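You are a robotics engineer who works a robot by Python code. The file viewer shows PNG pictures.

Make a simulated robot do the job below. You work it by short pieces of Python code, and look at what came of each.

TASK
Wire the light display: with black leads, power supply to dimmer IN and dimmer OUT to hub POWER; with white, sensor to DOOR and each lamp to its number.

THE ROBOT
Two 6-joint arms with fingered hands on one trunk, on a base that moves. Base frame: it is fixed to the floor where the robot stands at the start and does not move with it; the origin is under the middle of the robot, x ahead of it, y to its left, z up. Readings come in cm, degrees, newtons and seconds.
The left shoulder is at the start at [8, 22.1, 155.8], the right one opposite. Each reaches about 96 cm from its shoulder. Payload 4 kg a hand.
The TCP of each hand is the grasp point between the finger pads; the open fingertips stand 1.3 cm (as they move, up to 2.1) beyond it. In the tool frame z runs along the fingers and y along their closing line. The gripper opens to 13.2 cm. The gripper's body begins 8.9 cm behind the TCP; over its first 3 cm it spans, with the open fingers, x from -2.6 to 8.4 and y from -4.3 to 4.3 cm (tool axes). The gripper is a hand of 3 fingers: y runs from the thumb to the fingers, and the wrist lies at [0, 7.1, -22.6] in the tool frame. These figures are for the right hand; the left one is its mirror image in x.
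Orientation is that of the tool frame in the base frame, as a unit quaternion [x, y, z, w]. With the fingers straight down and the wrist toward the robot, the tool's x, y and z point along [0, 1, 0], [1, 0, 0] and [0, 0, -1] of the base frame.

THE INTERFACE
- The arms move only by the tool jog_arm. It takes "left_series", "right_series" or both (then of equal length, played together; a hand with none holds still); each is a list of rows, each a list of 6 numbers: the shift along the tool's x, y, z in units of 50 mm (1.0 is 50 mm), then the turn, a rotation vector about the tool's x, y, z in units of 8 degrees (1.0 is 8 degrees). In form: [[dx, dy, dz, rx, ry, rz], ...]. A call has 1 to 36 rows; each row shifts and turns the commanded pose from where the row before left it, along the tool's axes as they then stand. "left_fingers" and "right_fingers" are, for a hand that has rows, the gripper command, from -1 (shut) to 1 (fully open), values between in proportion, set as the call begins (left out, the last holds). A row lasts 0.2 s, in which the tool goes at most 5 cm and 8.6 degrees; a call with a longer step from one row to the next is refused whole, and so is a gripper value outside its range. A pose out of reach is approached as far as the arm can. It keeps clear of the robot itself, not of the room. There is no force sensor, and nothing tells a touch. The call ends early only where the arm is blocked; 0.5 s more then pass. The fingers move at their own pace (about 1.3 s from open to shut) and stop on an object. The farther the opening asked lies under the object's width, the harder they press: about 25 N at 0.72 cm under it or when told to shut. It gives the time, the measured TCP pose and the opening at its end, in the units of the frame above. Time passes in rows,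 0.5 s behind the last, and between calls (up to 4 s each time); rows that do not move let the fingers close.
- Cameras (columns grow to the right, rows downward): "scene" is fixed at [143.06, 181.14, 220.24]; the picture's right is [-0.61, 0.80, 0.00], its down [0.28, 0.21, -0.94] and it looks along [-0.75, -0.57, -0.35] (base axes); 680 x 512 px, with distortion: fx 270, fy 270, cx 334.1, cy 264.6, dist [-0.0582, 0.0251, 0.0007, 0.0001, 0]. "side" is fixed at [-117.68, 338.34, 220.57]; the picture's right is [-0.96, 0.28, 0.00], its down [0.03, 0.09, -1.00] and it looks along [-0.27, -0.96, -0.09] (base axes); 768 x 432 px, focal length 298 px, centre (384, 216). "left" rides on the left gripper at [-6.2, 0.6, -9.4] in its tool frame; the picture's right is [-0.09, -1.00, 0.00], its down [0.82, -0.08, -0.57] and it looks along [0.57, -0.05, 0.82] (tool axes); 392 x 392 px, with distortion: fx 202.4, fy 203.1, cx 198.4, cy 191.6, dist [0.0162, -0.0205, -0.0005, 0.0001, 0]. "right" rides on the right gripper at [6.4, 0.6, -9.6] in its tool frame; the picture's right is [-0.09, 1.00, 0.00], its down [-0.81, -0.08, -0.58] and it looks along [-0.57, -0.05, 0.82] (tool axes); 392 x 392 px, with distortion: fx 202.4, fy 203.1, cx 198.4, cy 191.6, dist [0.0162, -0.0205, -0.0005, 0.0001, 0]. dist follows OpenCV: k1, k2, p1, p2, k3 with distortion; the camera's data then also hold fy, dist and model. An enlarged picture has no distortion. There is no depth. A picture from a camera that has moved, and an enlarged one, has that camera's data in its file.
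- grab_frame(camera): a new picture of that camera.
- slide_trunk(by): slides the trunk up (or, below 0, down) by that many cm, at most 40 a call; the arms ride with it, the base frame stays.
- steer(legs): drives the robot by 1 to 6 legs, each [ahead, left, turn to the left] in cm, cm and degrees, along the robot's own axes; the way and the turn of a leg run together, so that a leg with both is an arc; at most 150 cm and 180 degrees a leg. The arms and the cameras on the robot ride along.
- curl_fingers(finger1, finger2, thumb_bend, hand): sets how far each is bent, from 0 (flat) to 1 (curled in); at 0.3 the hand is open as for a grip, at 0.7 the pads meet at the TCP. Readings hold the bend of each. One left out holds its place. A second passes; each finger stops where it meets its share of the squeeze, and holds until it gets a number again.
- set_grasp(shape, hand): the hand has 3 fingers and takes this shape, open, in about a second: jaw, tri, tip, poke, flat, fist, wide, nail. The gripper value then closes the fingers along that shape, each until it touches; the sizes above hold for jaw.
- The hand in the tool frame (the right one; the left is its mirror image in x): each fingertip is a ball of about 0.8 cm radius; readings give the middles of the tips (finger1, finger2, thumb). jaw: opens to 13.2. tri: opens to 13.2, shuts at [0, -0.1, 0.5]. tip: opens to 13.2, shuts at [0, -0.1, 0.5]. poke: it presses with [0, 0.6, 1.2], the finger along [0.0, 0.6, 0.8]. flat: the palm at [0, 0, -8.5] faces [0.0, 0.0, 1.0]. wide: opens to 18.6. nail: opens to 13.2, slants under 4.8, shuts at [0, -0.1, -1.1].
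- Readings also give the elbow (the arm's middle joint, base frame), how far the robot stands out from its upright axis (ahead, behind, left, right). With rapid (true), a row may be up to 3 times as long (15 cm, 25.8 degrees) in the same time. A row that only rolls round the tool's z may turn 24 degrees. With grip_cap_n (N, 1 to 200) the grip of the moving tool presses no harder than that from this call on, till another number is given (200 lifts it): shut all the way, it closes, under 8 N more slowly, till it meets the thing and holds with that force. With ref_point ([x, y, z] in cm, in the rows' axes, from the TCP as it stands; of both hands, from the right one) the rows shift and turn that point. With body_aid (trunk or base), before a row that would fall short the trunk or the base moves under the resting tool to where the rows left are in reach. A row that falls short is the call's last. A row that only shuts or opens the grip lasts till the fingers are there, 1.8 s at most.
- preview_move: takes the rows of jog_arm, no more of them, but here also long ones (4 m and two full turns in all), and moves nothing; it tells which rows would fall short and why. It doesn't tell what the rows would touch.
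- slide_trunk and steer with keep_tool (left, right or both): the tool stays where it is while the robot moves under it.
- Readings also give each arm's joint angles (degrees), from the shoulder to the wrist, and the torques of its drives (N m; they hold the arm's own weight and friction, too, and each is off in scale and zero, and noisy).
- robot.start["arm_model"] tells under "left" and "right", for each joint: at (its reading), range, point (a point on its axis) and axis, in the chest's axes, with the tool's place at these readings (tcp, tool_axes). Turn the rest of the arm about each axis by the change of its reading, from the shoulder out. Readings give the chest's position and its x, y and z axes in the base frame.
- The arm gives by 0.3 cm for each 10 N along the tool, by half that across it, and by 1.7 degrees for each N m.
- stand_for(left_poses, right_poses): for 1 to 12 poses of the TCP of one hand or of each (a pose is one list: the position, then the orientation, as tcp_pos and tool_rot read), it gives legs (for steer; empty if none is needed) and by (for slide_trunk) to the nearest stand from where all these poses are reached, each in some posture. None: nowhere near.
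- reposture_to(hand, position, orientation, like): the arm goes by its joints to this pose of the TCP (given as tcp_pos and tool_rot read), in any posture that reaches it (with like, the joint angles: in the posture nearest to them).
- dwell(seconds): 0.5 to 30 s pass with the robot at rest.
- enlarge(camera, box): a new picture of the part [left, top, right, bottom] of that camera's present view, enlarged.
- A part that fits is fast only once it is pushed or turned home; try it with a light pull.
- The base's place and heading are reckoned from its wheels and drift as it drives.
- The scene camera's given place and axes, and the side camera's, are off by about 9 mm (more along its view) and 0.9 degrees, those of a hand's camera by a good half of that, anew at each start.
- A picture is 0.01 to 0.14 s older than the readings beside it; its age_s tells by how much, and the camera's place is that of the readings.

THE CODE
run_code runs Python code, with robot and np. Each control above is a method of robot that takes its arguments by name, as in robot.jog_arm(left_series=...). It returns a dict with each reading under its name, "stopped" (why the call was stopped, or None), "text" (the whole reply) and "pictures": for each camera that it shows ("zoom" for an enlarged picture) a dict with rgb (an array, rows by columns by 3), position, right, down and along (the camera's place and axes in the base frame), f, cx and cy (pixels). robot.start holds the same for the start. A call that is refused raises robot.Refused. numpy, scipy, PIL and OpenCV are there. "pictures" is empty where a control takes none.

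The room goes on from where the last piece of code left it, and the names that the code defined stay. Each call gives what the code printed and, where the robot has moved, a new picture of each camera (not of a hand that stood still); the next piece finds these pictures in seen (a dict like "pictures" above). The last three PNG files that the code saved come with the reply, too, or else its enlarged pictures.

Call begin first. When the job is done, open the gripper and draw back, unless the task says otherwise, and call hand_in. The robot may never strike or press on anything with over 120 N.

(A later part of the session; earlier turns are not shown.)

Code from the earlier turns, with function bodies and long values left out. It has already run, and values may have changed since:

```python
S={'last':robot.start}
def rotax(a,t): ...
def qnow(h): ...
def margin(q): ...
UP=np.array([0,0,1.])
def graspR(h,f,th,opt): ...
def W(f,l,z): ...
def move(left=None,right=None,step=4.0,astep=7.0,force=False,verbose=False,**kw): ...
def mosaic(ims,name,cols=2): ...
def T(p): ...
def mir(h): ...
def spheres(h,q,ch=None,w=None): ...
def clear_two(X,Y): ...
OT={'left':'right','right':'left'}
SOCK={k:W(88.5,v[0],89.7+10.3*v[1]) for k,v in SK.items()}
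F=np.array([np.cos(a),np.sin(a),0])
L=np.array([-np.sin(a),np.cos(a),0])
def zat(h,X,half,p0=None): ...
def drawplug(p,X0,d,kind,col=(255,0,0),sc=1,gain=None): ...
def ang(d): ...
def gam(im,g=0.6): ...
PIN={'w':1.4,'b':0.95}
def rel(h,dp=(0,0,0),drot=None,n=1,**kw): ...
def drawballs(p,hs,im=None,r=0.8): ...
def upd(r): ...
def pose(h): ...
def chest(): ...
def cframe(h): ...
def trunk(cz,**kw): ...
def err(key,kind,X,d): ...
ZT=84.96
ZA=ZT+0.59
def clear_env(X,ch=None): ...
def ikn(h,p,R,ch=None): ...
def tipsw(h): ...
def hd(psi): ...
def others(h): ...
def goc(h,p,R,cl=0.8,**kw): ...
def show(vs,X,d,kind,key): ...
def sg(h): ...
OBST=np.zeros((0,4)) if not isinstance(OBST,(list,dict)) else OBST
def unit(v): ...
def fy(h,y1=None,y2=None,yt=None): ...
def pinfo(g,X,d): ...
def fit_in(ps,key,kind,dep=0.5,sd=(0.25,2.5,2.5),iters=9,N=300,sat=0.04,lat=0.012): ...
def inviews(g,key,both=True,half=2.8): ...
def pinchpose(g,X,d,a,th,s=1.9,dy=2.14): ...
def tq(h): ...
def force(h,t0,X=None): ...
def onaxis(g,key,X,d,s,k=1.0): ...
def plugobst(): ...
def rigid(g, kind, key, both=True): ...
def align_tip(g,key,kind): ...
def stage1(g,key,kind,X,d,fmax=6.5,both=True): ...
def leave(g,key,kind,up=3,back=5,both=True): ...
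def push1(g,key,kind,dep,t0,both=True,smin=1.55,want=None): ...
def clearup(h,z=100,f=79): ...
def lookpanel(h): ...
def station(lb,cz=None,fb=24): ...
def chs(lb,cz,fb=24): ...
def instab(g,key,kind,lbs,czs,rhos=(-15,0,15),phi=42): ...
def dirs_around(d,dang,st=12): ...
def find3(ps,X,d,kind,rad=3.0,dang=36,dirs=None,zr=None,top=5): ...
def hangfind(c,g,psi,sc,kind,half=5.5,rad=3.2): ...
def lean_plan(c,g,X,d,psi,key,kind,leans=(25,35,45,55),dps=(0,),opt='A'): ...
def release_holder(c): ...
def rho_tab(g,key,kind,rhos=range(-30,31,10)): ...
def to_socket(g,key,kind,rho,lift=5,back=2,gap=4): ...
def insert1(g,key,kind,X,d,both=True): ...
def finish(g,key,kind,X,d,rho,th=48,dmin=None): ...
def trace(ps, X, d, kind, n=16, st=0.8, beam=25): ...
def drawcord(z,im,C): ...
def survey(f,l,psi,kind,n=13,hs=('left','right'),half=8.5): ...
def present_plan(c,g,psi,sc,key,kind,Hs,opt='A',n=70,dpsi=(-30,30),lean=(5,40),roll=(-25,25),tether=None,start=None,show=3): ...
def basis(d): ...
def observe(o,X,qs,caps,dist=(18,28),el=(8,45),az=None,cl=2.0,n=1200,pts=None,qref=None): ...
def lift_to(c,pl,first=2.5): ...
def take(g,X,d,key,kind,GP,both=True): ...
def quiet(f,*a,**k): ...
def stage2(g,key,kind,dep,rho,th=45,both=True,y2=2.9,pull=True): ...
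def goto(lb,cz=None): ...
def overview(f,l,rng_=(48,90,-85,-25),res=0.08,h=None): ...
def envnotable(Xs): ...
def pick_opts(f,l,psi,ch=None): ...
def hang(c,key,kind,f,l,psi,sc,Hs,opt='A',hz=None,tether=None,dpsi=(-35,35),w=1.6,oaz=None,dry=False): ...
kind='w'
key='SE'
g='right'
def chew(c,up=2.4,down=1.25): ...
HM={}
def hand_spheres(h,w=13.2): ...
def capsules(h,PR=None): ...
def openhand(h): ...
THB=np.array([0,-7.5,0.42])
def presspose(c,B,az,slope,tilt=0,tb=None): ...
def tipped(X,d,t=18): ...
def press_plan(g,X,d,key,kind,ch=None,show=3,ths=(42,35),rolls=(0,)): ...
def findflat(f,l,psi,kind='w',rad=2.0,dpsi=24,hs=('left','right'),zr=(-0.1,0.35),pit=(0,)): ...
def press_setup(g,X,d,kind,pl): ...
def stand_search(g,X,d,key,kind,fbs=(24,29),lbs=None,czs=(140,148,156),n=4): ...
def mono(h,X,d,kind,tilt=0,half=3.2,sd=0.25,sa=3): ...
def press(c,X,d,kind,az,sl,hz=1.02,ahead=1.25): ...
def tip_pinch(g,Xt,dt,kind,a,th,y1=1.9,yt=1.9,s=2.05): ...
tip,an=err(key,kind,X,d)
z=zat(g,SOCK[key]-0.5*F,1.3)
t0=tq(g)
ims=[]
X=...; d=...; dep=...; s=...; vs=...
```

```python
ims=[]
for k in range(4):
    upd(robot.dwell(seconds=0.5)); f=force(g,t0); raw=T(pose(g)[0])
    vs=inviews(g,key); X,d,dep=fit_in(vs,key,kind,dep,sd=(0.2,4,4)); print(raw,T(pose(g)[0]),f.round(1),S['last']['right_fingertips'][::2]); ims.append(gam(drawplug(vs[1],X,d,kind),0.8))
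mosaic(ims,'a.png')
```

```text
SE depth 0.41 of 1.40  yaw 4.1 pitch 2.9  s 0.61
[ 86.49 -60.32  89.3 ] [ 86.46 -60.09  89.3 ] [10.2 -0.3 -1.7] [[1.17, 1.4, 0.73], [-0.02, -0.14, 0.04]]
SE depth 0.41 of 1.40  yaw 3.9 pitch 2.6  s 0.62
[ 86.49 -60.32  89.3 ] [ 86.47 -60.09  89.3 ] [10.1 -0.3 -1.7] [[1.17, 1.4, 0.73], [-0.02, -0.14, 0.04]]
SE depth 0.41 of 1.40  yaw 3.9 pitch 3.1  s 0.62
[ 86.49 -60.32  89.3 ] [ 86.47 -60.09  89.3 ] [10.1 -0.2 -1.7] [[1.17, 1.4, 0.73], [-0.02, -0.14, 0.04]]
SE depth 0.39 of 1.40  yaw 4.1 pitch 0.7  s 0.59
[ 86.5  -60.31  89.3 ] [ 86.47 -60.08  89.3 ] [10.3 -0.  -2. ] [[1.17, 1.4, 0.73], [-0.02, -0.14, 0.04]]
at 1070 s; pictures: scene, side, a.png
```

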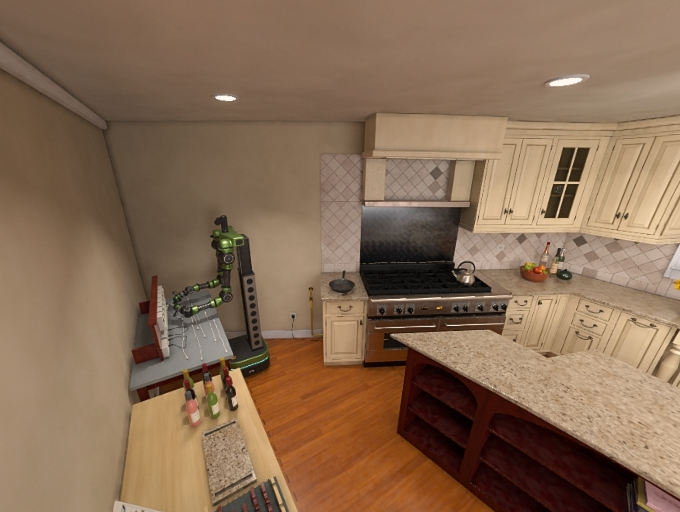

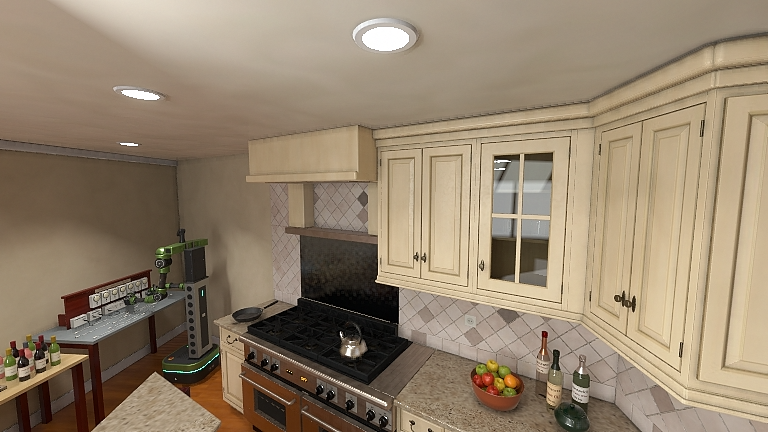

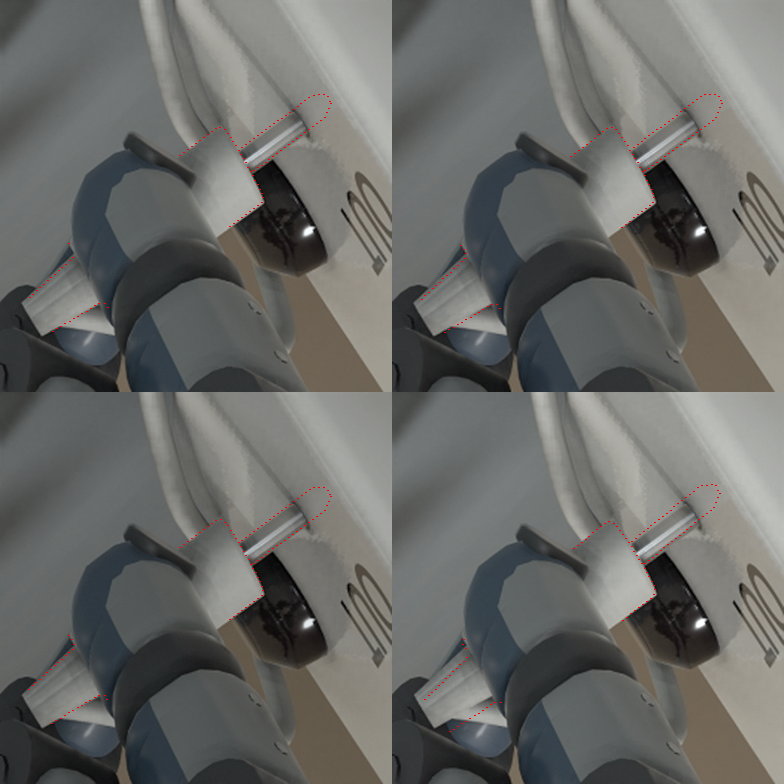

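```python
s=1.7
for k in range(6):
    tilt=np.degrees(np.arccos(d@F)); st=0.0 if tilt>3 else 0.15
    rel(g,st*F+onaxis(g,key,X,d,s,0.5),n=2); f=force(g,t0)
    vs=inviews(g,key); X,d,dep=fit_in(vs,key,kind,dep+0.03,sd=(0.15,3,3)); s=pinfo(g,X,d); print(f.round(1),S['last']['right_fingertips'][::2])
    if dep>0.9 or f[0]>14 or s<1.2: break
mosaic([gam(drawplug(v,X,d,kind),0.8) for v in vs],'a.png')
```

```text
SE depth 0.41 of 1.40  yaw 3.1 pitch 3.9  s 0.63
s [3.92 1.66 1.69] r [5.31 1.03 1.13] out -0.31 theta 45 skew 1 gap 2.06
[11.   0.8 -3. ] [[1.17, 1.4, 0.73], [-0.02, -0.14, 0.04]]
SE depth 0.41 of 1.40  yaw 2.6 pitch 4.7  s 0.62
s [3.93 1.65 1.7 ] r [5.32 1.02 1.13] out -0.31 theta 44 skew 1 gap 2.06
[ 9.8  1.4 -1.9] [[1.17, 1.4, 0.73], [-0.02, -0.14, 0.04]]
SE depth 0.44 of 1.40  yaw 1.2 pitch 2.8  s 0.60
s [4.17 1.63 1.76] r [5.26 1.11 1.13] out -0.25 theta 46 skew 3 gap 2.19
[ 6.1  1.  -0.5] [[1.27, 1.47, 0.76], [-0.02, -0.14, 0.04]]
SE depth 0.45 of 1.40  yaw -0.0 pitch 2.0  s 0.62
s [4.29 1.59 1.77] r [5.19 1.1  1.13] out -0.25 theta 47 skew 5 gap 2.19
[10.8  1.3 -2.5] [[1.27, 1.47, 0.76], [-0.02, -0.14, 0.04]]
SE depth 0.64 of 1.40  yaw -1.4 pitch 2.2  s 0.60
s [4.39 1.57 1.8 ] r [5.14 1.1  1.14] out -0.26 theta 47 skew 6 gap 2.19
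[ 9.8  1.3 -2.3] [[1.27, 1.47, 0.76], [-0.02, -0.14, 0.04]]
SE depth 0.72 of 1.40  yaw -0.9 pitch 1.1  s 0.61
s [4.36 1.54 1.75] r [5.13 1.1  1.15] out -0.29 theta 48 skew 6 gap 2.19
[11.   0.7 -2.3] [[1.27, 1.47, 0.76], [-0.02, -0.14, 0.04]]
at 1074 s; pictures: scene, right, side, a.png
```

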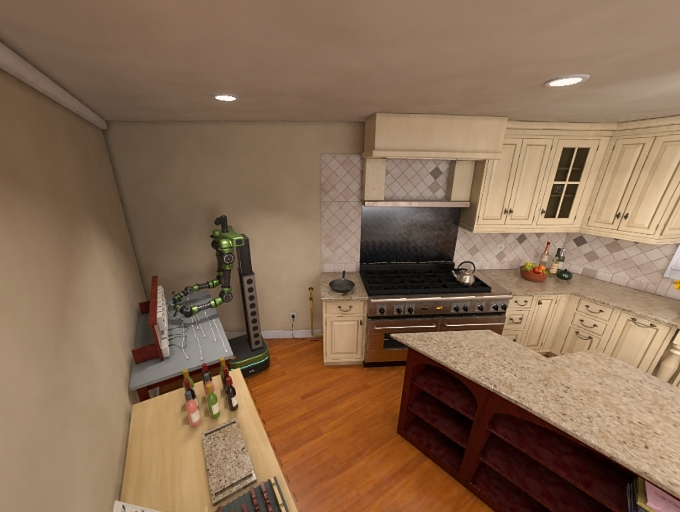

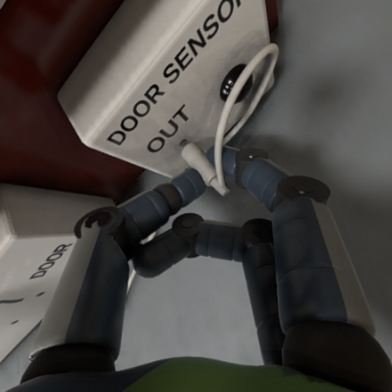

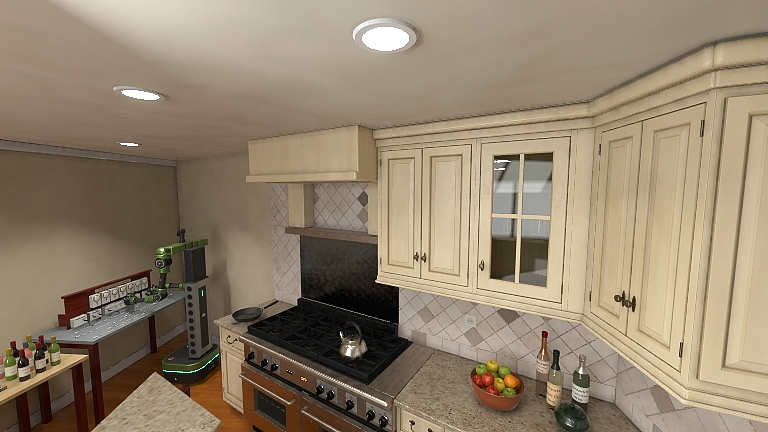

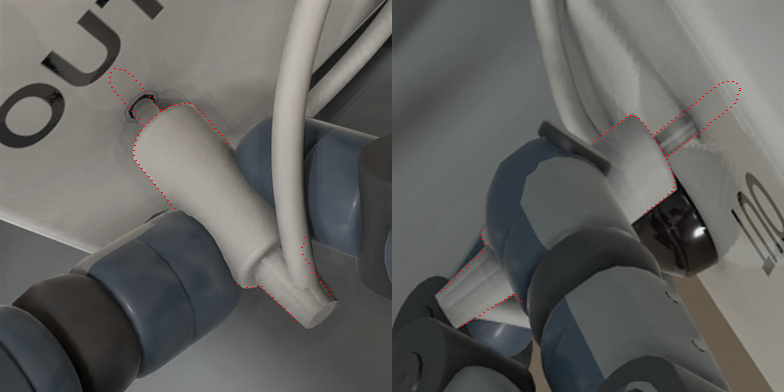

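```python
def pushloop(g,key,kind,X,d,dep,s,t0,n=12,want=None,fmax=15,smin=1.2):
    want=want or PIN[kind]-0.03; f=force(g,t0)
    for k in range(n):
        tilt=np.degrees(np.arccos(min(1,d@F))); st=0.05 if tilt>3 and f[0]>7 else (0.2 if f[0]>7 else 0.3)
        rel(g,st*F+onaxis(g,key,X,d,s,0.5),n=2); f=force(g,t0)
        vs=inviews(g,key); X,d,dep=fit_in(vs,key,kind,min(dep+0.5*st,PIN[kind]),sd=(0.15,2.5,2.5)); s=pinfo(g,X,d); print('F %.0f s %.2f'%(f[0],s))
        if dep>want or f[0]>fmax or s<smin: break
    return X,d,dep,s,vs,f
X,d,dep,s,vs,f=quiet(pushloop,g,key,kind,X,d,dep,s,t0)
mosaic([gam(drawplug(v,X,d,kind),0.8) for v in vs],'a.png')
```

```text
0.77(-0.4,1.5) F 12 s 1.63 0.81(-0.3,1.7) F 13 s 1.61 0.87(0.8,1.7) F 14 s 1.66 0.93(0.7,1.4) F 18 s 1.53
at 1077 s; pictures: scene, right, side, a.png
```

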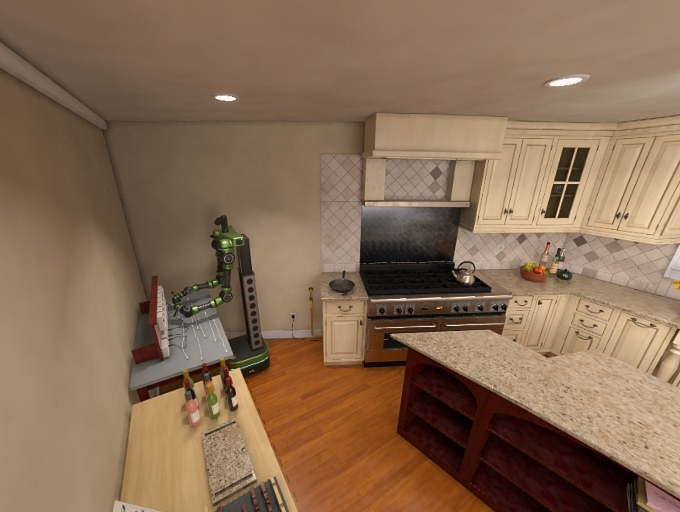

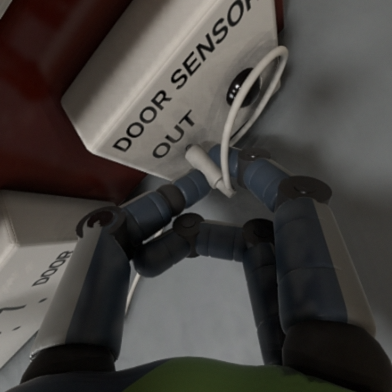

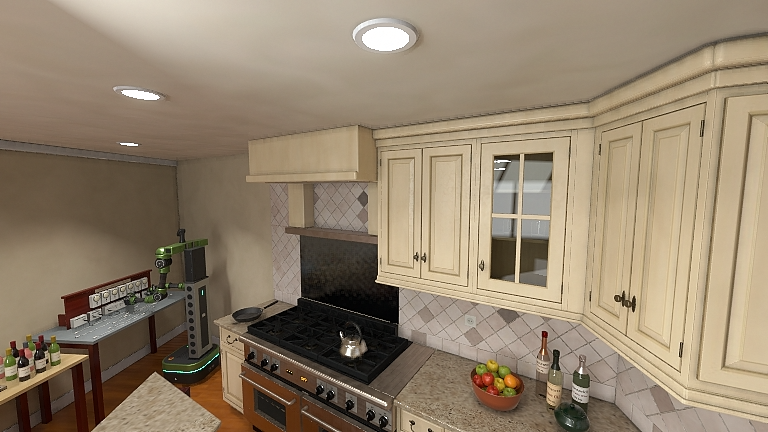

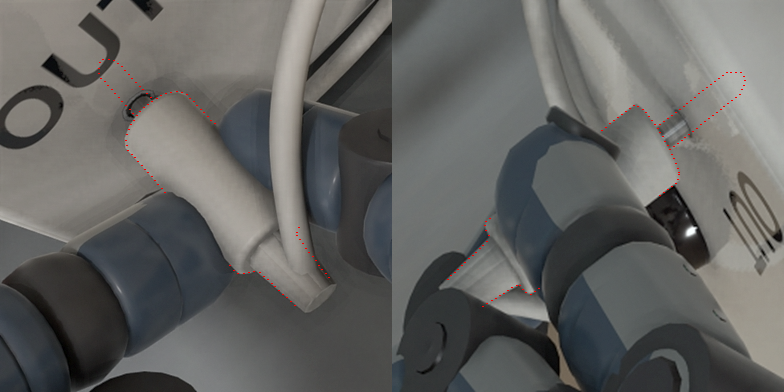

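```python
rel(g,-0.6*F,n=2)
X,d,dep,vs=quiet(stage2,g,key,kind,0.9,15,th=48,y2=None)
mosaic([gam(drawplug(v,X,d,kind),0.8) for v in vs],'a.png')
```

```text
0.94(-2.4,-1.9) 0.93(-0.1,-1.0) 0.89(-1.7,-3.2) F [-0.3 1.9 2.7] 0.94(-1.1,2.1) F [ 5.6 -0.6 0.1] 1.23(0.5,2.0) F [11. 0.3 -1.9] 1.40(0.9,0.9) F [12.2 -1.1 -1.3] pull 1.42(0.1,0.8) F [-2.3 -0.4 -0. ] 1.40(-0.6,1.4) F [ 6.9 0.3 -0.7] 1.43(-0.7,2.0) F [13.5 -0. -3.4] 1.42(-0.4,1.9) F [15.1 -0.1 -1.9] 1.42(-0.5,1.8) F [12.7 -1.3 -0.3] 1.42(-0.1,0.9) F [11.5 -1.3 0.2] 1.40(-0.3,0.1) F [ 8.2 0. -0.4] 1.35(1.5,-2.4)
at 1096 s; pictures: scene, right, side, a.png
```

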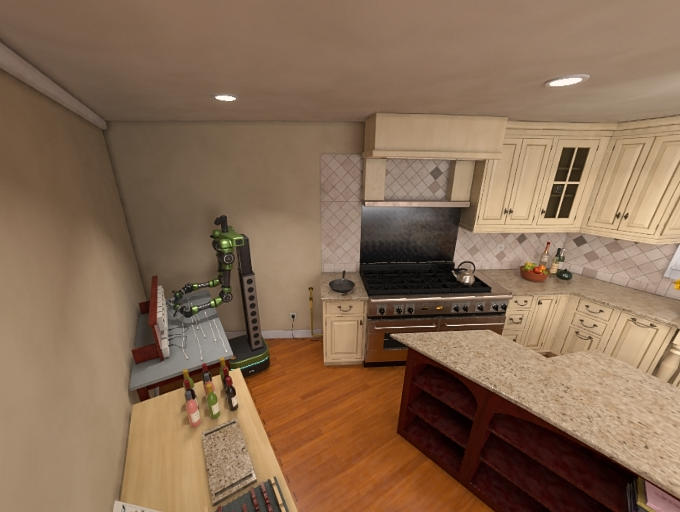

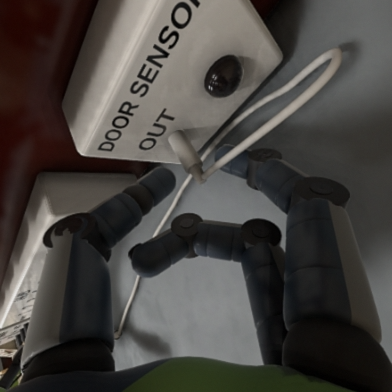

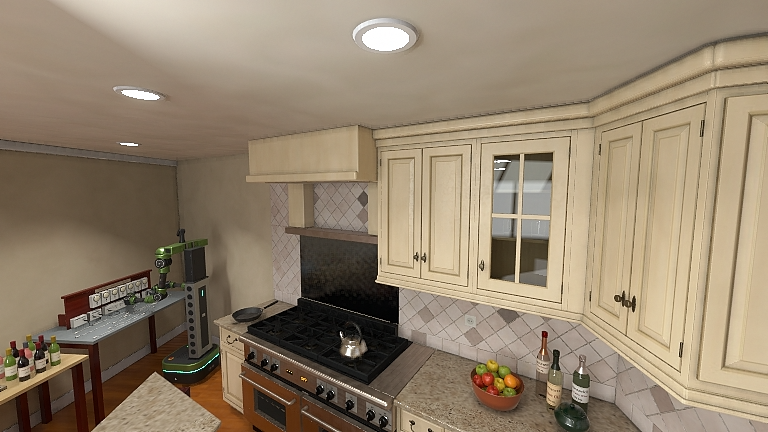

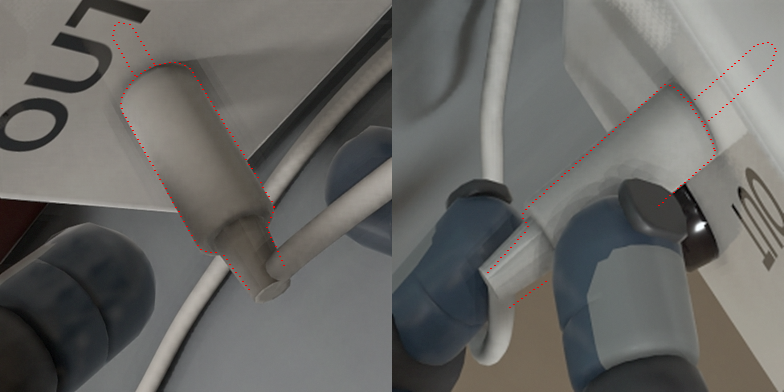

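```python
rel(g,-3.5*F-0.3*UP,n=4); ims=leave(g,key,kind,up=3,back=3)
clearup(g,102,76); openhand(g); clearup('left',104,76)
im=overview(72,-40,(48,90,-75,-5),0.09,h='left')
mosaic([im,gam(ims[1],0.8)],'a.png')
```

```text
SE depth 1.40 of 1.40  yaw -0.1 pitch -0.9  s 0.56
DONE ['HP', 'IN', 'OUT', 'PS', 'SE']
at 1104 s; pictures: scene, right, left, side, a.png
```

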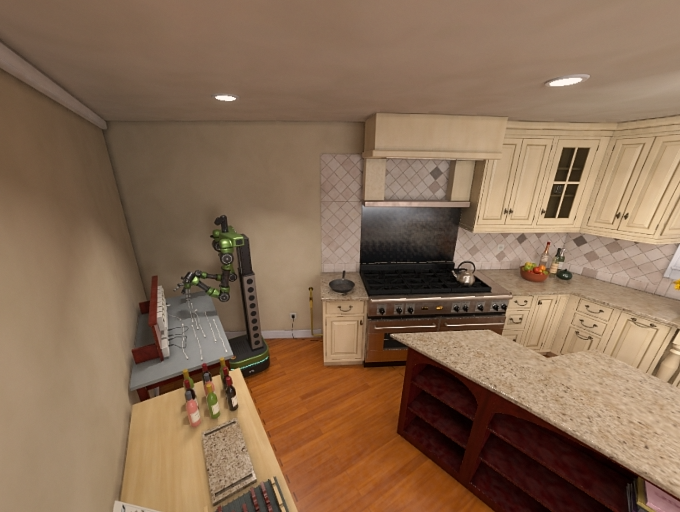

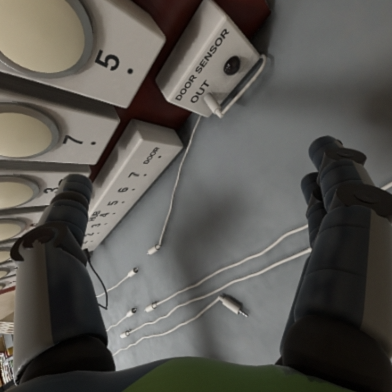

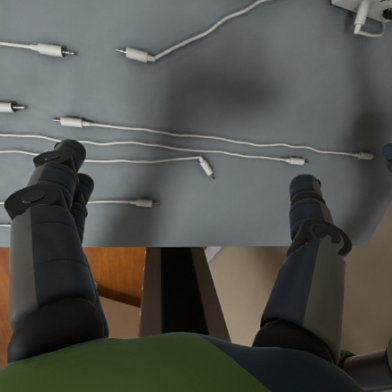

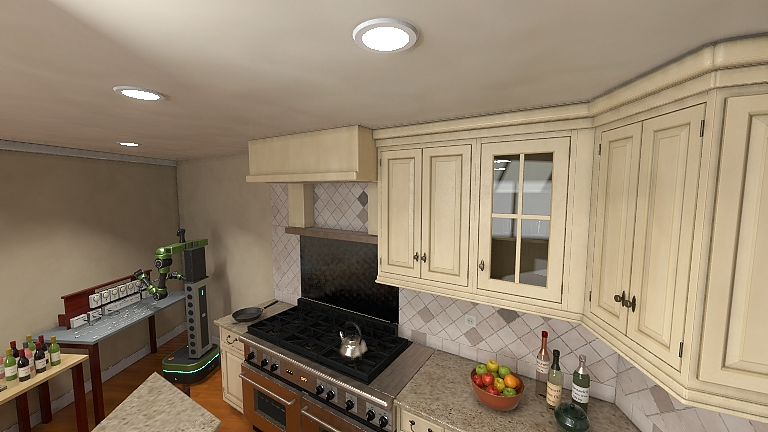

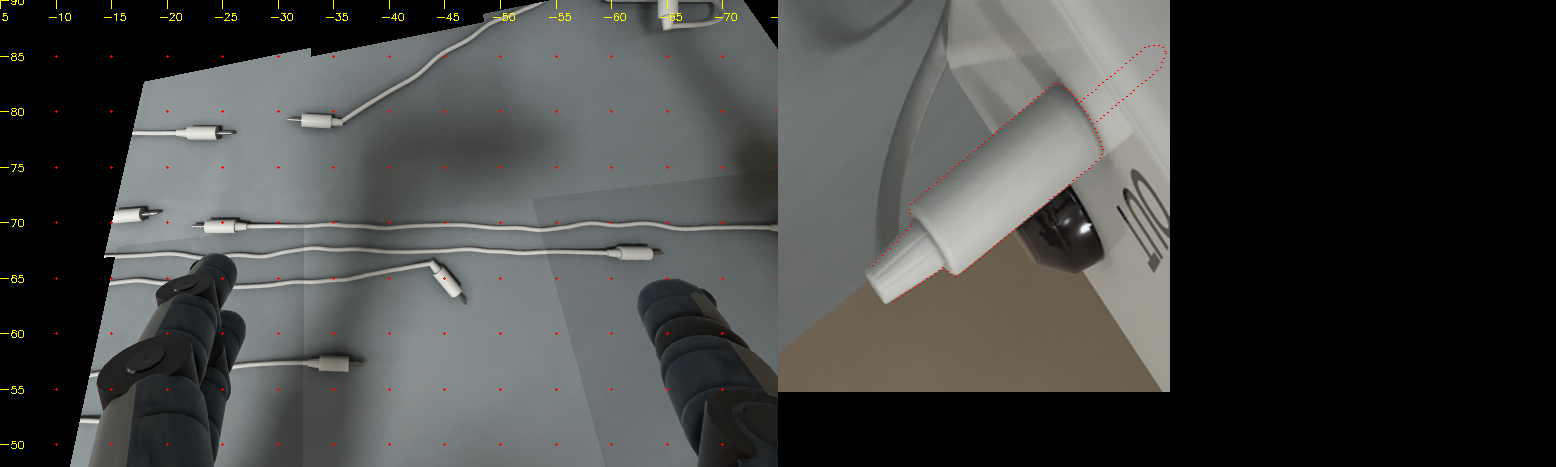

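```python
key='HD'
X,d,ims=findflat(79.3,-32.2,86,hs=('left',),zr=(0,0),rad=1.2,dpsi=12)
X0,d0=X.copy(),d.copy()
for gg in ('right','left'): print(gg); SS=stand_search(gg,X0,d0,key,kind,fbs=(24,),n=2)
for ps,df in ((60,-1),(40,-1),(85,-5)):
    print('psi',ps,df); SS=stand_search('right',X0+df*F,hd(ps),key,kind,fbs=(24,),n=2)
mosaic(ims,'a.png',1)
```

```text
find3 [0.73, 0.36, 0.35] fit [ 79.21 -32.23  85.48] [85.91 -3.93] 0.73 vs pred [-0.09 -0.03 -0.07]
right
left
left 10.8 (24, -22.0, 140) [ -48.   48.   28.  -53.  -85. -105.] | az 266 sl 45 [ -42.   12.   81.  -57.  -88. -152.] two 2.1 env 1.7
left 9.0 (24, -32.0, 148) [ -41.   33.   41.  -55.  -78. -107.] | az 306 sl 35 [ -51.    4.   72.  -67.  -56. -157.] two 2.3 env 1.1
psi 60 -1
right 11.2 (24, -47, 156) [-27.  24.  41.  60. -63.  50.] | az 320 sl 55 [ 17.  25.  39.  46. -89.   9.] two 2.1 env 2.3
right 11.0 (24, -42.0, 156) [-22.  20.  49.  57. -69.  50.] | az 320 sl 55 [ 11.  22.  44.  49. -86.  14.] two 2.1 env 2.3
psi 40 -1
right 9.9 (24, -47, 156) [-32.  17.  53.  58. -45.  69.] | az 320 sl 55 [ 17.  25.  38.  46. -88.   9.] two 1.7 env 2.3
right 9.7 (24, -42.0, 156) [-27.  12.  60.  57. -51.  68.] | az 320 sl 55 [ 11.  22.  43.  49. -86.  14.] two 1.7 env 2.3
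psi 85 -5
right 12.9 (24, -47, 156) [-26.  33.  26.  53. -79.  31.] | az 305 sl 45 [ 20.  30.  23.  44. -93. -15.] two 3.0 env 1.7
right 12.8 (24, -42.0, 156) [-21.  26.  38.  51. -86.  32.] | az 305 sl 45 [ 14.  25.  34.  48. -93.  -9.] two 3.0 env 1.7
at 1104 s; pictures: a.png
```

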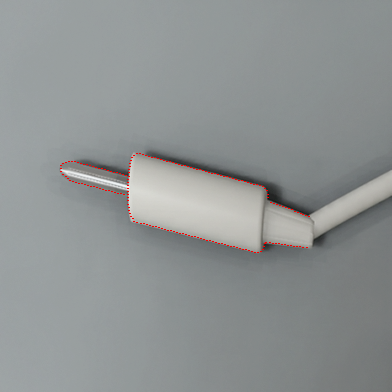

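```python
def thumbmode(c):
    if HM.get(c)=='press' and S['last'][c+'_bend'][0]>0.95: return
    if S['last'][c+'_shape']!='jaw' or S['last'][c+'_width']<12: openhand(c)
    for k in range(2): upd(robot.curl_fingers(hand=c,finger1=1.0,finger2=1.0,thumb_bend=0.3))
    HM[c]='press'
def nudge(c,pts,h=1.12):
    thumbmode(c); Y=others(c); q0=qnow(c); out=[]; B=[np.r_[p[:2],ZT+h] for p in pts]
    for az in range(-180,180,15):
        for sl in (45,55,65):
            ps=[presspose(c,b,az,sl) for b in (B[0],B[-1],B[0]+3*UP)]; qs=[ikn(c,*p) for p in ps]
            if any(q is None or margin(q)<5 or q[4]>-15 for q in qs) or max(np.abs(q-qs[0]).max() for q in qs)>45: continue
            Xs=np.vstack([np.delete(spheres(c,q),[10,11],0)[:-3] for q in qs]); ce=min(min(clear_env(np.delete(spheres(c,q),[10,11],0)) for q in qs),clear_two(Xs,Y))
            if ce>1.5: out.append((min(ce,3)+0.1*min(min(margin(q) for q in qs),25)-0.01*np.abs(qs[0]-q0).max(),az,sl))
    _,az,sl=max(out); ps=[presspose(c,b,az,sl) for b in B]; R=ps[0][1]
    goc(c,ps[0][0]+3*UP,R,0.8); move(**{c:[(ps[0][0]+1*UP,R)]+ps},step=0.7)
    back=unit(B[-2]-B[-1])*0.5; move(**{c:[(ps[-1][0]+back,R),(ps[-1][0]+back+4*UP,R)]},step=1.5); return az,sl
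c='left'; g='right'; trunk(152)
nrm=np.cross(d0,UP); nrm*=np.sign(nrm@F); B0=X0-1.7*d0+1.9*nrm
print(nudge(c,[B0,B0-4.8*nrm]))
X,d,ims=findflat(76,-32.5,65,hs=('left',),zr=(0,0),rad=2.5,dpsi=36); X0,d0=X.copy(),d.copy()
SS=stand_search(g,X0,d0,key,kind,fbs=(24,),czs=(146,152,156),n=3)
mosaic(ims,'a.png',1)
```

```text
(15, 65)
find3 [0.21, 0.2, 0.13] fit [ 75.02 -34.    86.81] [114.66  42.96] 0.75 vs pred [-0.98 -1.5   1.26]
at 1116 s; pictures: scene, right, left, side, a.png
```

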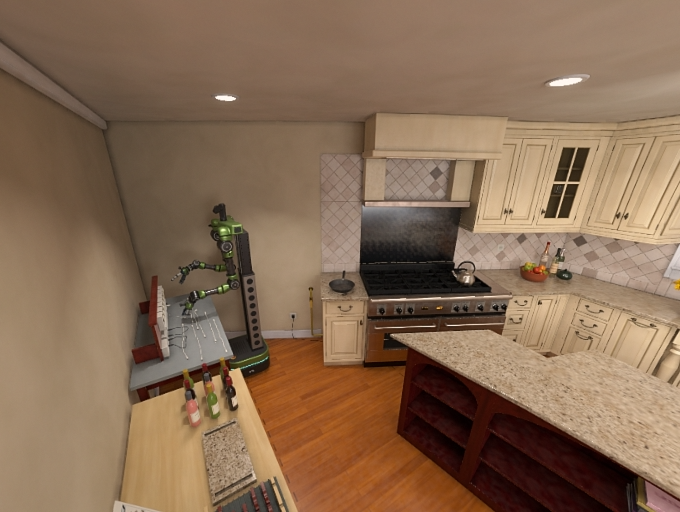

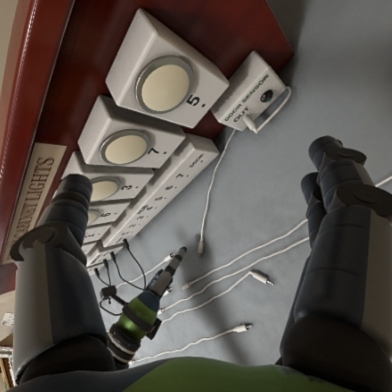

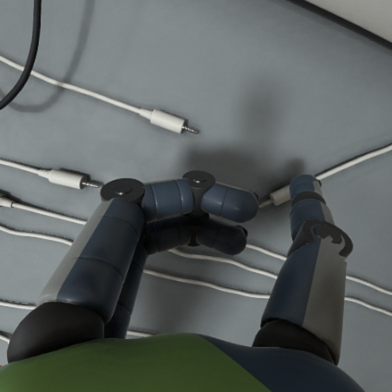

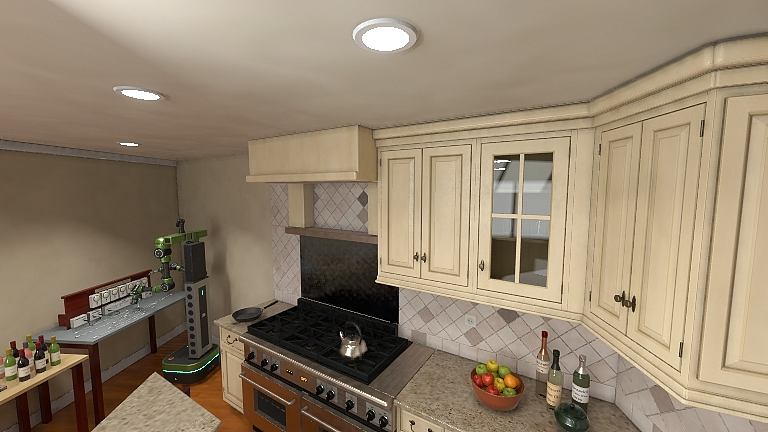

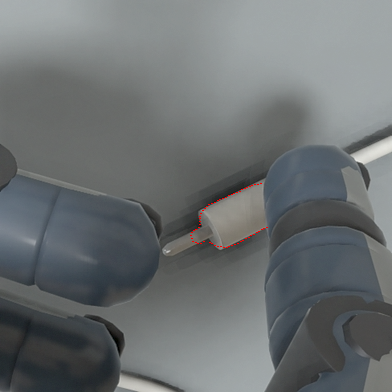

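```python
P,R=pose('left'); move(left=[(P+6*UP-5*L,R)])
X,d,ims=findflat(74.8,-33.5,120,hs=('left','right'),zr=(-0.1,0.2),rad=1.8,dpsi=24); X0,d0=X.copy(),d.copy()
for gg in ('right','left'): SS=stand_search(gg,X0,d0,key,kind,fbs=(24,),czs=(140,146,152,156),n=4)
mosaic(ims,'a.png',2)
```

```text
find3 [1.26, 0.93, 0.71] fit [ 74.66 -34.02  85.54] [136.12  -0.96] 0.64 vs pred [-0.14 -0.52 -0.01]
at 1117 s; pictures: scene, left, side, a.png
```

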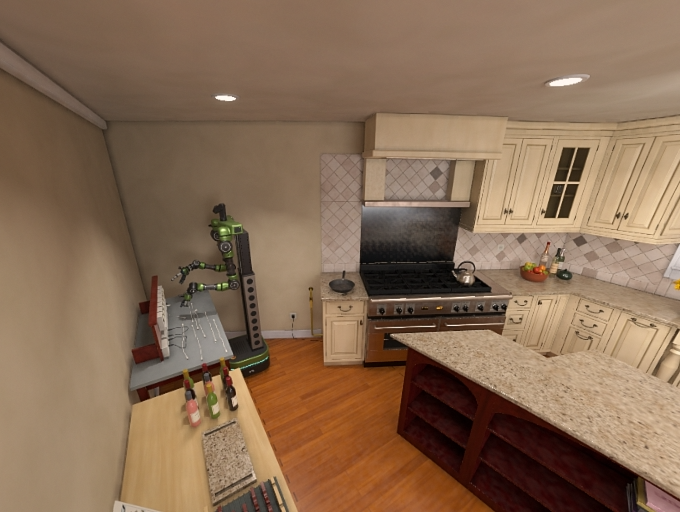

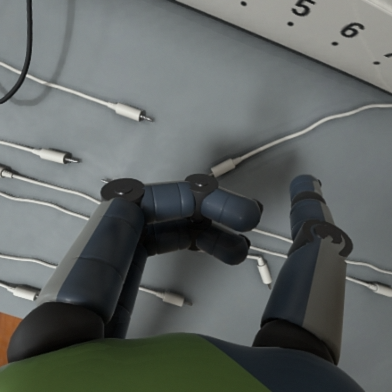

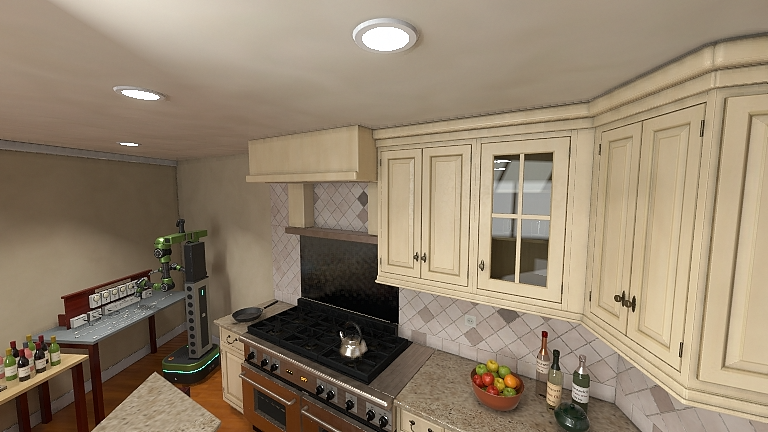

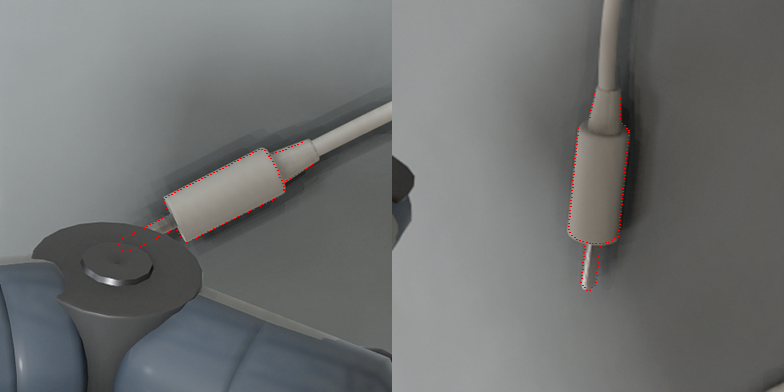

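```python
def presspose(c,B,az,slope,tilt=0,tb=None):
    R=graspR(c,hd(az),90-slope,'B'); R=rotax(R[:,2],np.radians(tilt*sg(c)))@R; return B-R@(THB if tb is None else tb),R
def grasp_flat(g,X,d,ch=None,ths=(42,35,28)):
    Xt,dt=tipped(X,d); ob=np.array(OBST); gs=[]; old=dict(HM); HM[g]='pinchc'
    try:
        for th in ths:
            p,R=pinchpose(g,Xt,dt,-UP,th,2.05); q=ikn(g,p,R,ch); q2=ikn(g,p-1.5*R[:,2]+2.5*UP,R,ch)
            if q is None or q2 is None or min(margin(q),margin(q2))<3 or max(q[4],q2[4])>-12 or np.abs(q-q2).max()>40 or q[2]<15: continue
            Xs=np.vstack([spheres(g,x,ch,2.4) for x in (q,q2)])
            if envnotable(Xs)>0.8 and clear_two(Xs,ob)>0.8 and clear_env(spheres(g,q2,ch,2.4),ch)>1: gs.append((th,-UP,q,Xs,min(margin(q),margin(q2))))
    finally: HM.clear(); HM.update(old)
    return gs
def press_plan(g,X,d,key,kind,ch=None,show=2,ths=(42,35)):
    c=OT[g]; gs=grasp_flat(g,X,d,ch,ths); old=dict(HM); HM[c]='press'; d0=unit(d*[1,1,0]); B=X+1.25*d0; B[2]=ZT+1.12; psi=ang(d0)[0]; ob=np.array(OBST); out=[]
    try:
        for th,a,qg,Y,mg in gs[:1]:
            for da in range(-120,121,15):
                for sl in (28,40,52,64):
                    p,R=presspose(c,B,psi+180+da,sl); q=ikn(c,p,R,ch)
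                    if q is None or margin(q)<5 or q[4]>-14 or q[2]<15: continue
                    q2=ikn(c,p+4*UP,R,ch)
                    if q2 is None or margin(q2)<4 or q2[4]>-12 or np.abs(q-q2).max()>30: continue
                    Xs=spheres(c,q,ch); tip=Xs[10:11]; rest=np.delete(Xs,10,0); c2=clear_two(rest,Y)
                    if c2<1.0 or clear_two(tip,Y)<0.3: continue
                    ce=min(clear_env(np.delete(Xs,[10,11],0),ch),clear_two(Xs,ob)); arm=clear_two(Xs[19:],np.vstack([Y[14:30],Y[44:]]))
                    cross=sg(c)*(T(Xs[21,:3])[1]-T(Y[21,:3])[1])
                    if ce>0.8 and arm>2.5: out.append((min(c2,3)*2+min(ce,2)+0.15*min(margin(q),25)+0.15*min(mg,20)-0.012*abs(da)-0.04*abs(sl-45)-0.3*abs(th-42)+0.25*min(cross-10,0)+0.3*min(arm,6),th,a,psi+180+da,sl,qg,q,c2,ce,arm,cross))
    finally: HM.clear(); HM.update(old)
    out.sort(key=lambda x:-x[0])
    if show and not out: print(g,'none; grasps',len(gs))
    for o in out[:show]: print(g,'th',o[1],o[5].round(0),'| press az %.0f slope %d'%o[3:5],o[6].round(0),'two %.1f env %.1f arm %.1f cross %.0f'%o[7:11])
    return out
def stand_search(g,X,d,key,kind,fbs=(24,),lbs=None,czs=(138,146,153,158),n=3,ths=(42,35)):
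    cur=T(chest()[0]); out=[]; l0=T(X)[1]; ng=0
    for fb in fbs:
        for lb in (lbs or sorted({round(cur[1])}|{float(np.clip(round(l0+k),-47,-3)) for k in (-24,-16,-8,0,8,16,24)})):
            for cz in czs:
                ch=chs(lb,cz,fb); ng+=len(grasp_flat(g,X,d,ch,ths))>0; o=press_plan(g,X,d,key,kind,ch=ch,show=0,ths=ths)
                if o: out.append((o[0][0]-0.04*abs(lb-cur[1])-0.08*abs(fb-cur[0])-0.03*abs(cz-140),fb,lb,cz,o[0]))
    out.sort(key=lambda x:-x[0]); print(g,'grasp stands',ng,'with press',len(out))
    for o in out[:n]: print(' %.1f'%o[0],o[1:4],'th',o[4][1],o[4][5].round(0),'| az %.0f sl %d'%o[4][3:5],o[4][6].round(0),'two %.1f env %.1f arm %.1f cross %.0f'%o[4][7:11])
    return out
for gg in ('right','left'): SS=stand_search(gg,X0,d0,key,kind,fbs=(24,29),ths=(42,35,28))
mosaic([cframe('left')['rgb'][:8,:8]],'a.png',1)
```

```text
right grasp stands 0 with press 0
left grasp stands 13 with press 13
 6.2 (24, -47, 158) th 28 [-22.  29.  35. -41. -83. -74.] | az 346 sl 52 [-46.   2.  65. -16. -15. 148.] two 1.9 env 2.1 arm 5.8 cross -0
 6.1 (29, -42.0, 158) th 35 [-30.  33.  24. -39. -89. -67.] | az 331 sl 40 [ -62.   -2.   64.  -78.  -37. -143.] two 2.6 env 1.2 arm 9.3 cross -9
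 6.0 (24, -42.0, 153) th 35 [-28.  38.  26. -40. -92. -73.] | az 361 sl 40 [-33.  -8.  79.  51. -18.  61.] two 1.2 env 1.4 arm 7.9 cross 2
at 1117 s; pictures: a.png
```

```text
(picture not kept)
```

```python
def pinchmode(g):
    if HM.get(g)=='pinchc' and S['last'][g+'_bend'][1]>0.95: return fy(g,2.0,None,2.0)
    if S['last'][g+'_shape']!='jaw' or S['last'][g+'_width']<12: openhand(g)
    upd(robot.curl_fingers(hand=g,finger1=0.5,finger2=1.0)); fy(g,2.0,None,2.0); upd(robot.curl_fingers(hand=g,finger2=1.0)); HM[g]='pinchc'
def slidepose(h,Cn,psi,th,flip):
    # pinch on the middle Cn of a flat plug; flip: camera towards the cord
    dd=hd(psi+(180 if flip else 0)); return pinchpose(h,np.r_[Cn[:2],ZT+1.1],dd,-UP,th,0,2.2)
def slide_plan(X,d,f1,l1,psi1,ch=None,hs=('left','right'),show=3):
    Cn=X-1.4*d; C1=W(f1,l1,ZA)-1.4*hd(psi1); psi0=ang(d)[0]; dp=(psi1-psi0+180)%360-180; out=[]; old=dict(HM); ob=np.array(OBST)
    for h in hs:
        HM[h]='pinchc'
        for flip in (0,1):
            for th in (-12,0,12,24):
                ps=[slidepose(h,Cn+(C1-Cn)*t,psi0+dp*t,th,flip) for t in np.linspace(0,1,7)]; ps=[(ps[0][0]+3*UP,ps[0][1])]+ps+[(ps[-1][0]+3*UP,ps[-1][1])]; qs=[ikn(h,*p,ch) for p in ps]
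                if any(q is None or margin(q)<3 or q[4]>-14 or q[2]<12 for q in qs) or np.abs(np.diff(qs,axis=0)).max()>45: continue
                Xs=np.vstack([spheres(h,q,ch,2.4) for q in qs]); ce=min(envnotable(Xs),clear_two(Xs,ob))
                if ce>0.8: out.append((min(ce,3)+0.15*min(min(margin(q) for q in qs),25),h,flip,th,ce,qs[1],qs[-2],C1,psi0,dp))
        HM.clear(); HM.update(old)
    out.sort(key=lambda x:-x[0])
    for o in out[:show]: print(o[1:4],'env %.1f'%o[4],o[5].round(0),o[6].round(0))
    return out
def slide_plug(pl,X,d,kind):
    _,h,flip,th,_,_,_,C1,psi0,dp=pl; pinchmode(h); p,R=slidepose(h,X-1.4*d,ang(d)[0],th,flip); goc(h,p+3*UP,R,0.8)
    X,d,z,s=mono(h,X,d,kind); Cn=X-1.4*d; a0=ang(d)[0]; dp=(psi0+dp-a0+180)%360-180; p,R=slidepose(h,Cn,a0,th,flip)
    move(**{h:[(p+1*UP,R),(p,R)]},step=0.8); fy(h,1.35,None,1.35); print(fy(h,0.95,None,1.0)[::2].ravel())
    ps=[slidepose(h,Cn+(C1-Cn)*t,a0+dp*t,th,flip) for t in np.linspace(0,1,7)[1:]]; move(**{h:ps},step=1.0,astep=5)
    fy(h,2.0,None,2.0); move(**{h:[(ps[-1][0]+3*UP,ps[-1][1])]},step=1.5)
    X,d,z,s=mono(h,C1+1.4*hd(a0+dp),hd(a0+dp),kind,sd=0.35,sa=5); return X,d,drawplug(z,X,d,kind)
SP=slide_plan(X0,d0,75,-34.5,55)
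SS=stand_search('right',W(75,-34.5,ZA),hd(55),key,kind,lbs=(-47,-40,-33),czs=(140,146,152))
mosaic([cframe('left')['rgb'][:8,:8]],'a.png',1)
```

```text
('right', 1, 0) env 7.3 [ -42.   22.   59.  -20.  -48. -148.] [-45.  39.  31. -35. -84. -65.]
('left', 0, 12) env 4.1 [-22.  22.  56. -41. -95. -84.] [ -24.   -2.   87.  -28.  -49. -155.]
('right', 1, -12) env 6.7 [ -37.   23.   57.   -3.  -48. -158.] [-44.  25.  55. -33. -82. -66.]
right grasp stands 9 with press 9
 13.0 (24, -33, 152) th 42 [ -9.   4.  78.  54. -82.  56.] | az 295 sl 40 [  0.  30.  30.  54. -92.  -8.] two 2.6 env 1.4 arm 14.4 cross 38
 12.6 (24, -40, 152) th 42 [-19.   6.  74.  54. -74.  62.] | az 295 sl 40 [  8.  32.  27.  49. -96. -14.] two 2.6 env 1.4 arm 14.4 cross 38
 12.2 (24, -33, 146) th 42 [ -9.   2.  90.  53. -89.  65.] | az 310 sl 52 [ -2.  13.  73.  52. -96.  30.] two 2.2 env 2.1 arm 12.7 cross 36
at 1117 s; pictures: a.png
```

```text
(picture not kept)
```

```python
pl=[x for x in SP if x[1]=='left'][0]
X,d,im=slide_plug(pl,X0,d0,kind); X0,d0=X.copy(),d.copy()
P,R=pose('left'); move(left=[(P+6*UP-3*F+3*L,R)])
SS=stand_search('right',X0,d0,key,kind,lbs=(-47,-40,-33),czs=(146,152))
mosaic([gam(im,0.8)],'a.png',1)
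```

```text
left mono [ 74.69 -34.04  85.55] [136.29   0.  ] 0.66
[-1.23  1.41  0.64 -0.01 -0.99  0.41]
left mono [ 72.63 -32.54  85.55] [115.93   0.  ] 0.76
right grasp stands 0 with press 0
at 1144 s; pictures: scene, left, side, a.png
```

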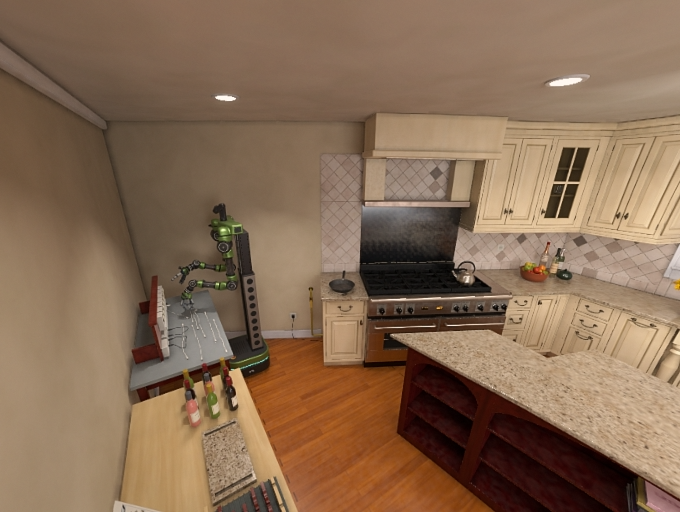

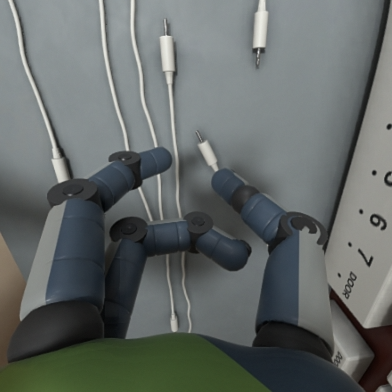

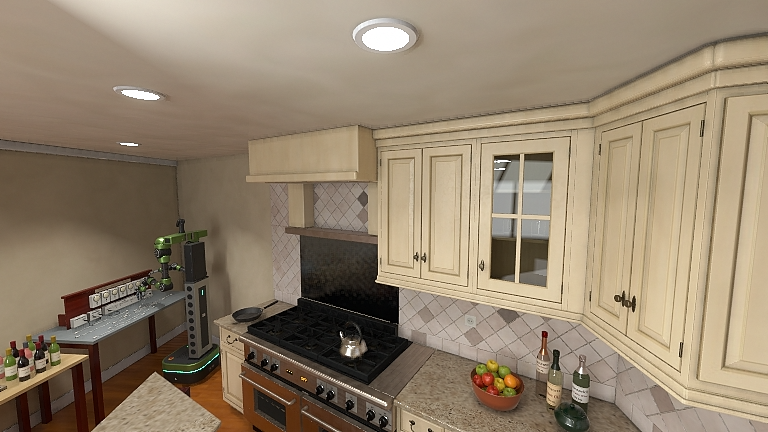

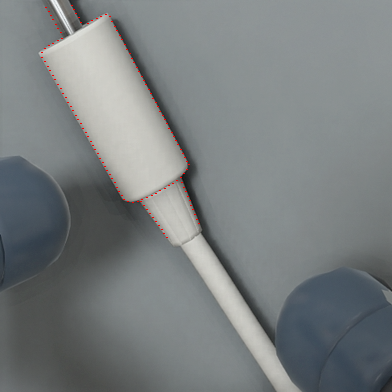

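```python
def grasp_flat(g,X,d,ch=None,ths=(42,35,28)):
    Xt,dt=tipped(X,d); ob=np.array(OBST); gs=[]; old=dict(HM); HM[g]='pinchc'; d0=unit(d*[1,1,0])
    try:
        for th in ths:
          for ro in (0,-9,9):
            a=rotax(d0,np.radians(ro))@(-UP); p,R=pinchpose(g,Xt,dt,a,th,2.05); q=ikn(g,p,R,ch); q2=ikn(g,p-1.5*R[:,2]+2.5*UP,R,ch)
            if q is None or q2 is None or min(margin(q),margin(q2))<3 or max(q[4],q2[4])>-12 or np.abs(q-q2).max()>40 or q[2]<15: continue
            Xs=np.vstack([spheres(g,x,ch,2.4) for x in (q,q2)])
            if envnotable(Xs)>0.8 and clear_two(Xs,ob)>0.8 and clear_env(spheres(g,q2,ch,2.4),ch)>1: gs.append((th,a,q,Xs,min(margin(q),margin(q2))-1.0*abs(ro)))
    finally: HM.clear(); HM.update(old)
    return gs
for gg in ('right','left'): SS=stand_search(gg,X0,d0,key,kind,fbs=(24,29,33),lbs=(-47,-40,-32,-22),czs=(146,153,158),ths=(42,35))
Xt,dt=tipped(X0,d0); HM['right']='pinchc'
for th in (42,35,28):
    p,R=pinchpose('right',Xt,dt,-UP,th,2.05); ch=chs(-40,158,33); q=ikn('right',p,R,ch); print(th,q.round(0),envnotable(spheres('right',q,ch,2.4)).round(1))
HM.pop('right')
mosaic([cframe('left')['rgb'][:8,:8]],'a.png',1)
```

```text
right grasp stands 10 with press 10
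 12.2 (33, -47, 158) th 42 [-32.  24.  39.  38. -93.  11.] | az 341 sl 52 [ 29. -13.  81.  52. -85.  15.] two 3.1 env 2.1 arm 11.4 cross 32
 11.6 (29, -40, 158) th 42 [-22.  25.  37.  33. -97.   4.] | az 326 sl 52 [ 12.  -3.  71.  52. -84.  17.] two 3.3 env 2.1 arm 11.1 cross 33
 11.6 (29, -47, 153) th 42 [ -29.   26.   46.   38. -101.   15.] | az 341 sl 52 [ 25. -11.  88.  52. -88.  25.] two 3.1 env 2.1 arm 11.4 cross 32
left grasp stands 26 with press 12
 6.1 (29, -40, 158) th 42 [-38.  29.  30. -47. -88. -80.] | az 341 sl 40 [ -59.   -8.   70.  -80.  -25. -147.] two 1.4 env 1.4 arm 8.4 cross -9
 5.6 (24, -40, 153) th 42 [-34.  31.  36. -49. -91. -88.] | az 326 sl 40 [ -59.   -2.   73.  -66.  -41. -156.] two 2.4 env 1.4 arm 7.8 cross -14
 4.9 (33, -40, 158) th 42 [-41.  20.  45. -46. -94. -82.] | az 341 sl 40 [ -66.  -11.   72.  -79.  -32. -144.] two 1.4 env 1.1 arm 8.4 cross -9
42 [ -24.   23.   40.   37. -102.   13.] -0.6
35 [ -27.   20.   46.   33. -102.   20.] 0.5
28 [ -30.   19.   50.   29. -102.   27.] 1.7
at 1144 s; pictures: a.png
```

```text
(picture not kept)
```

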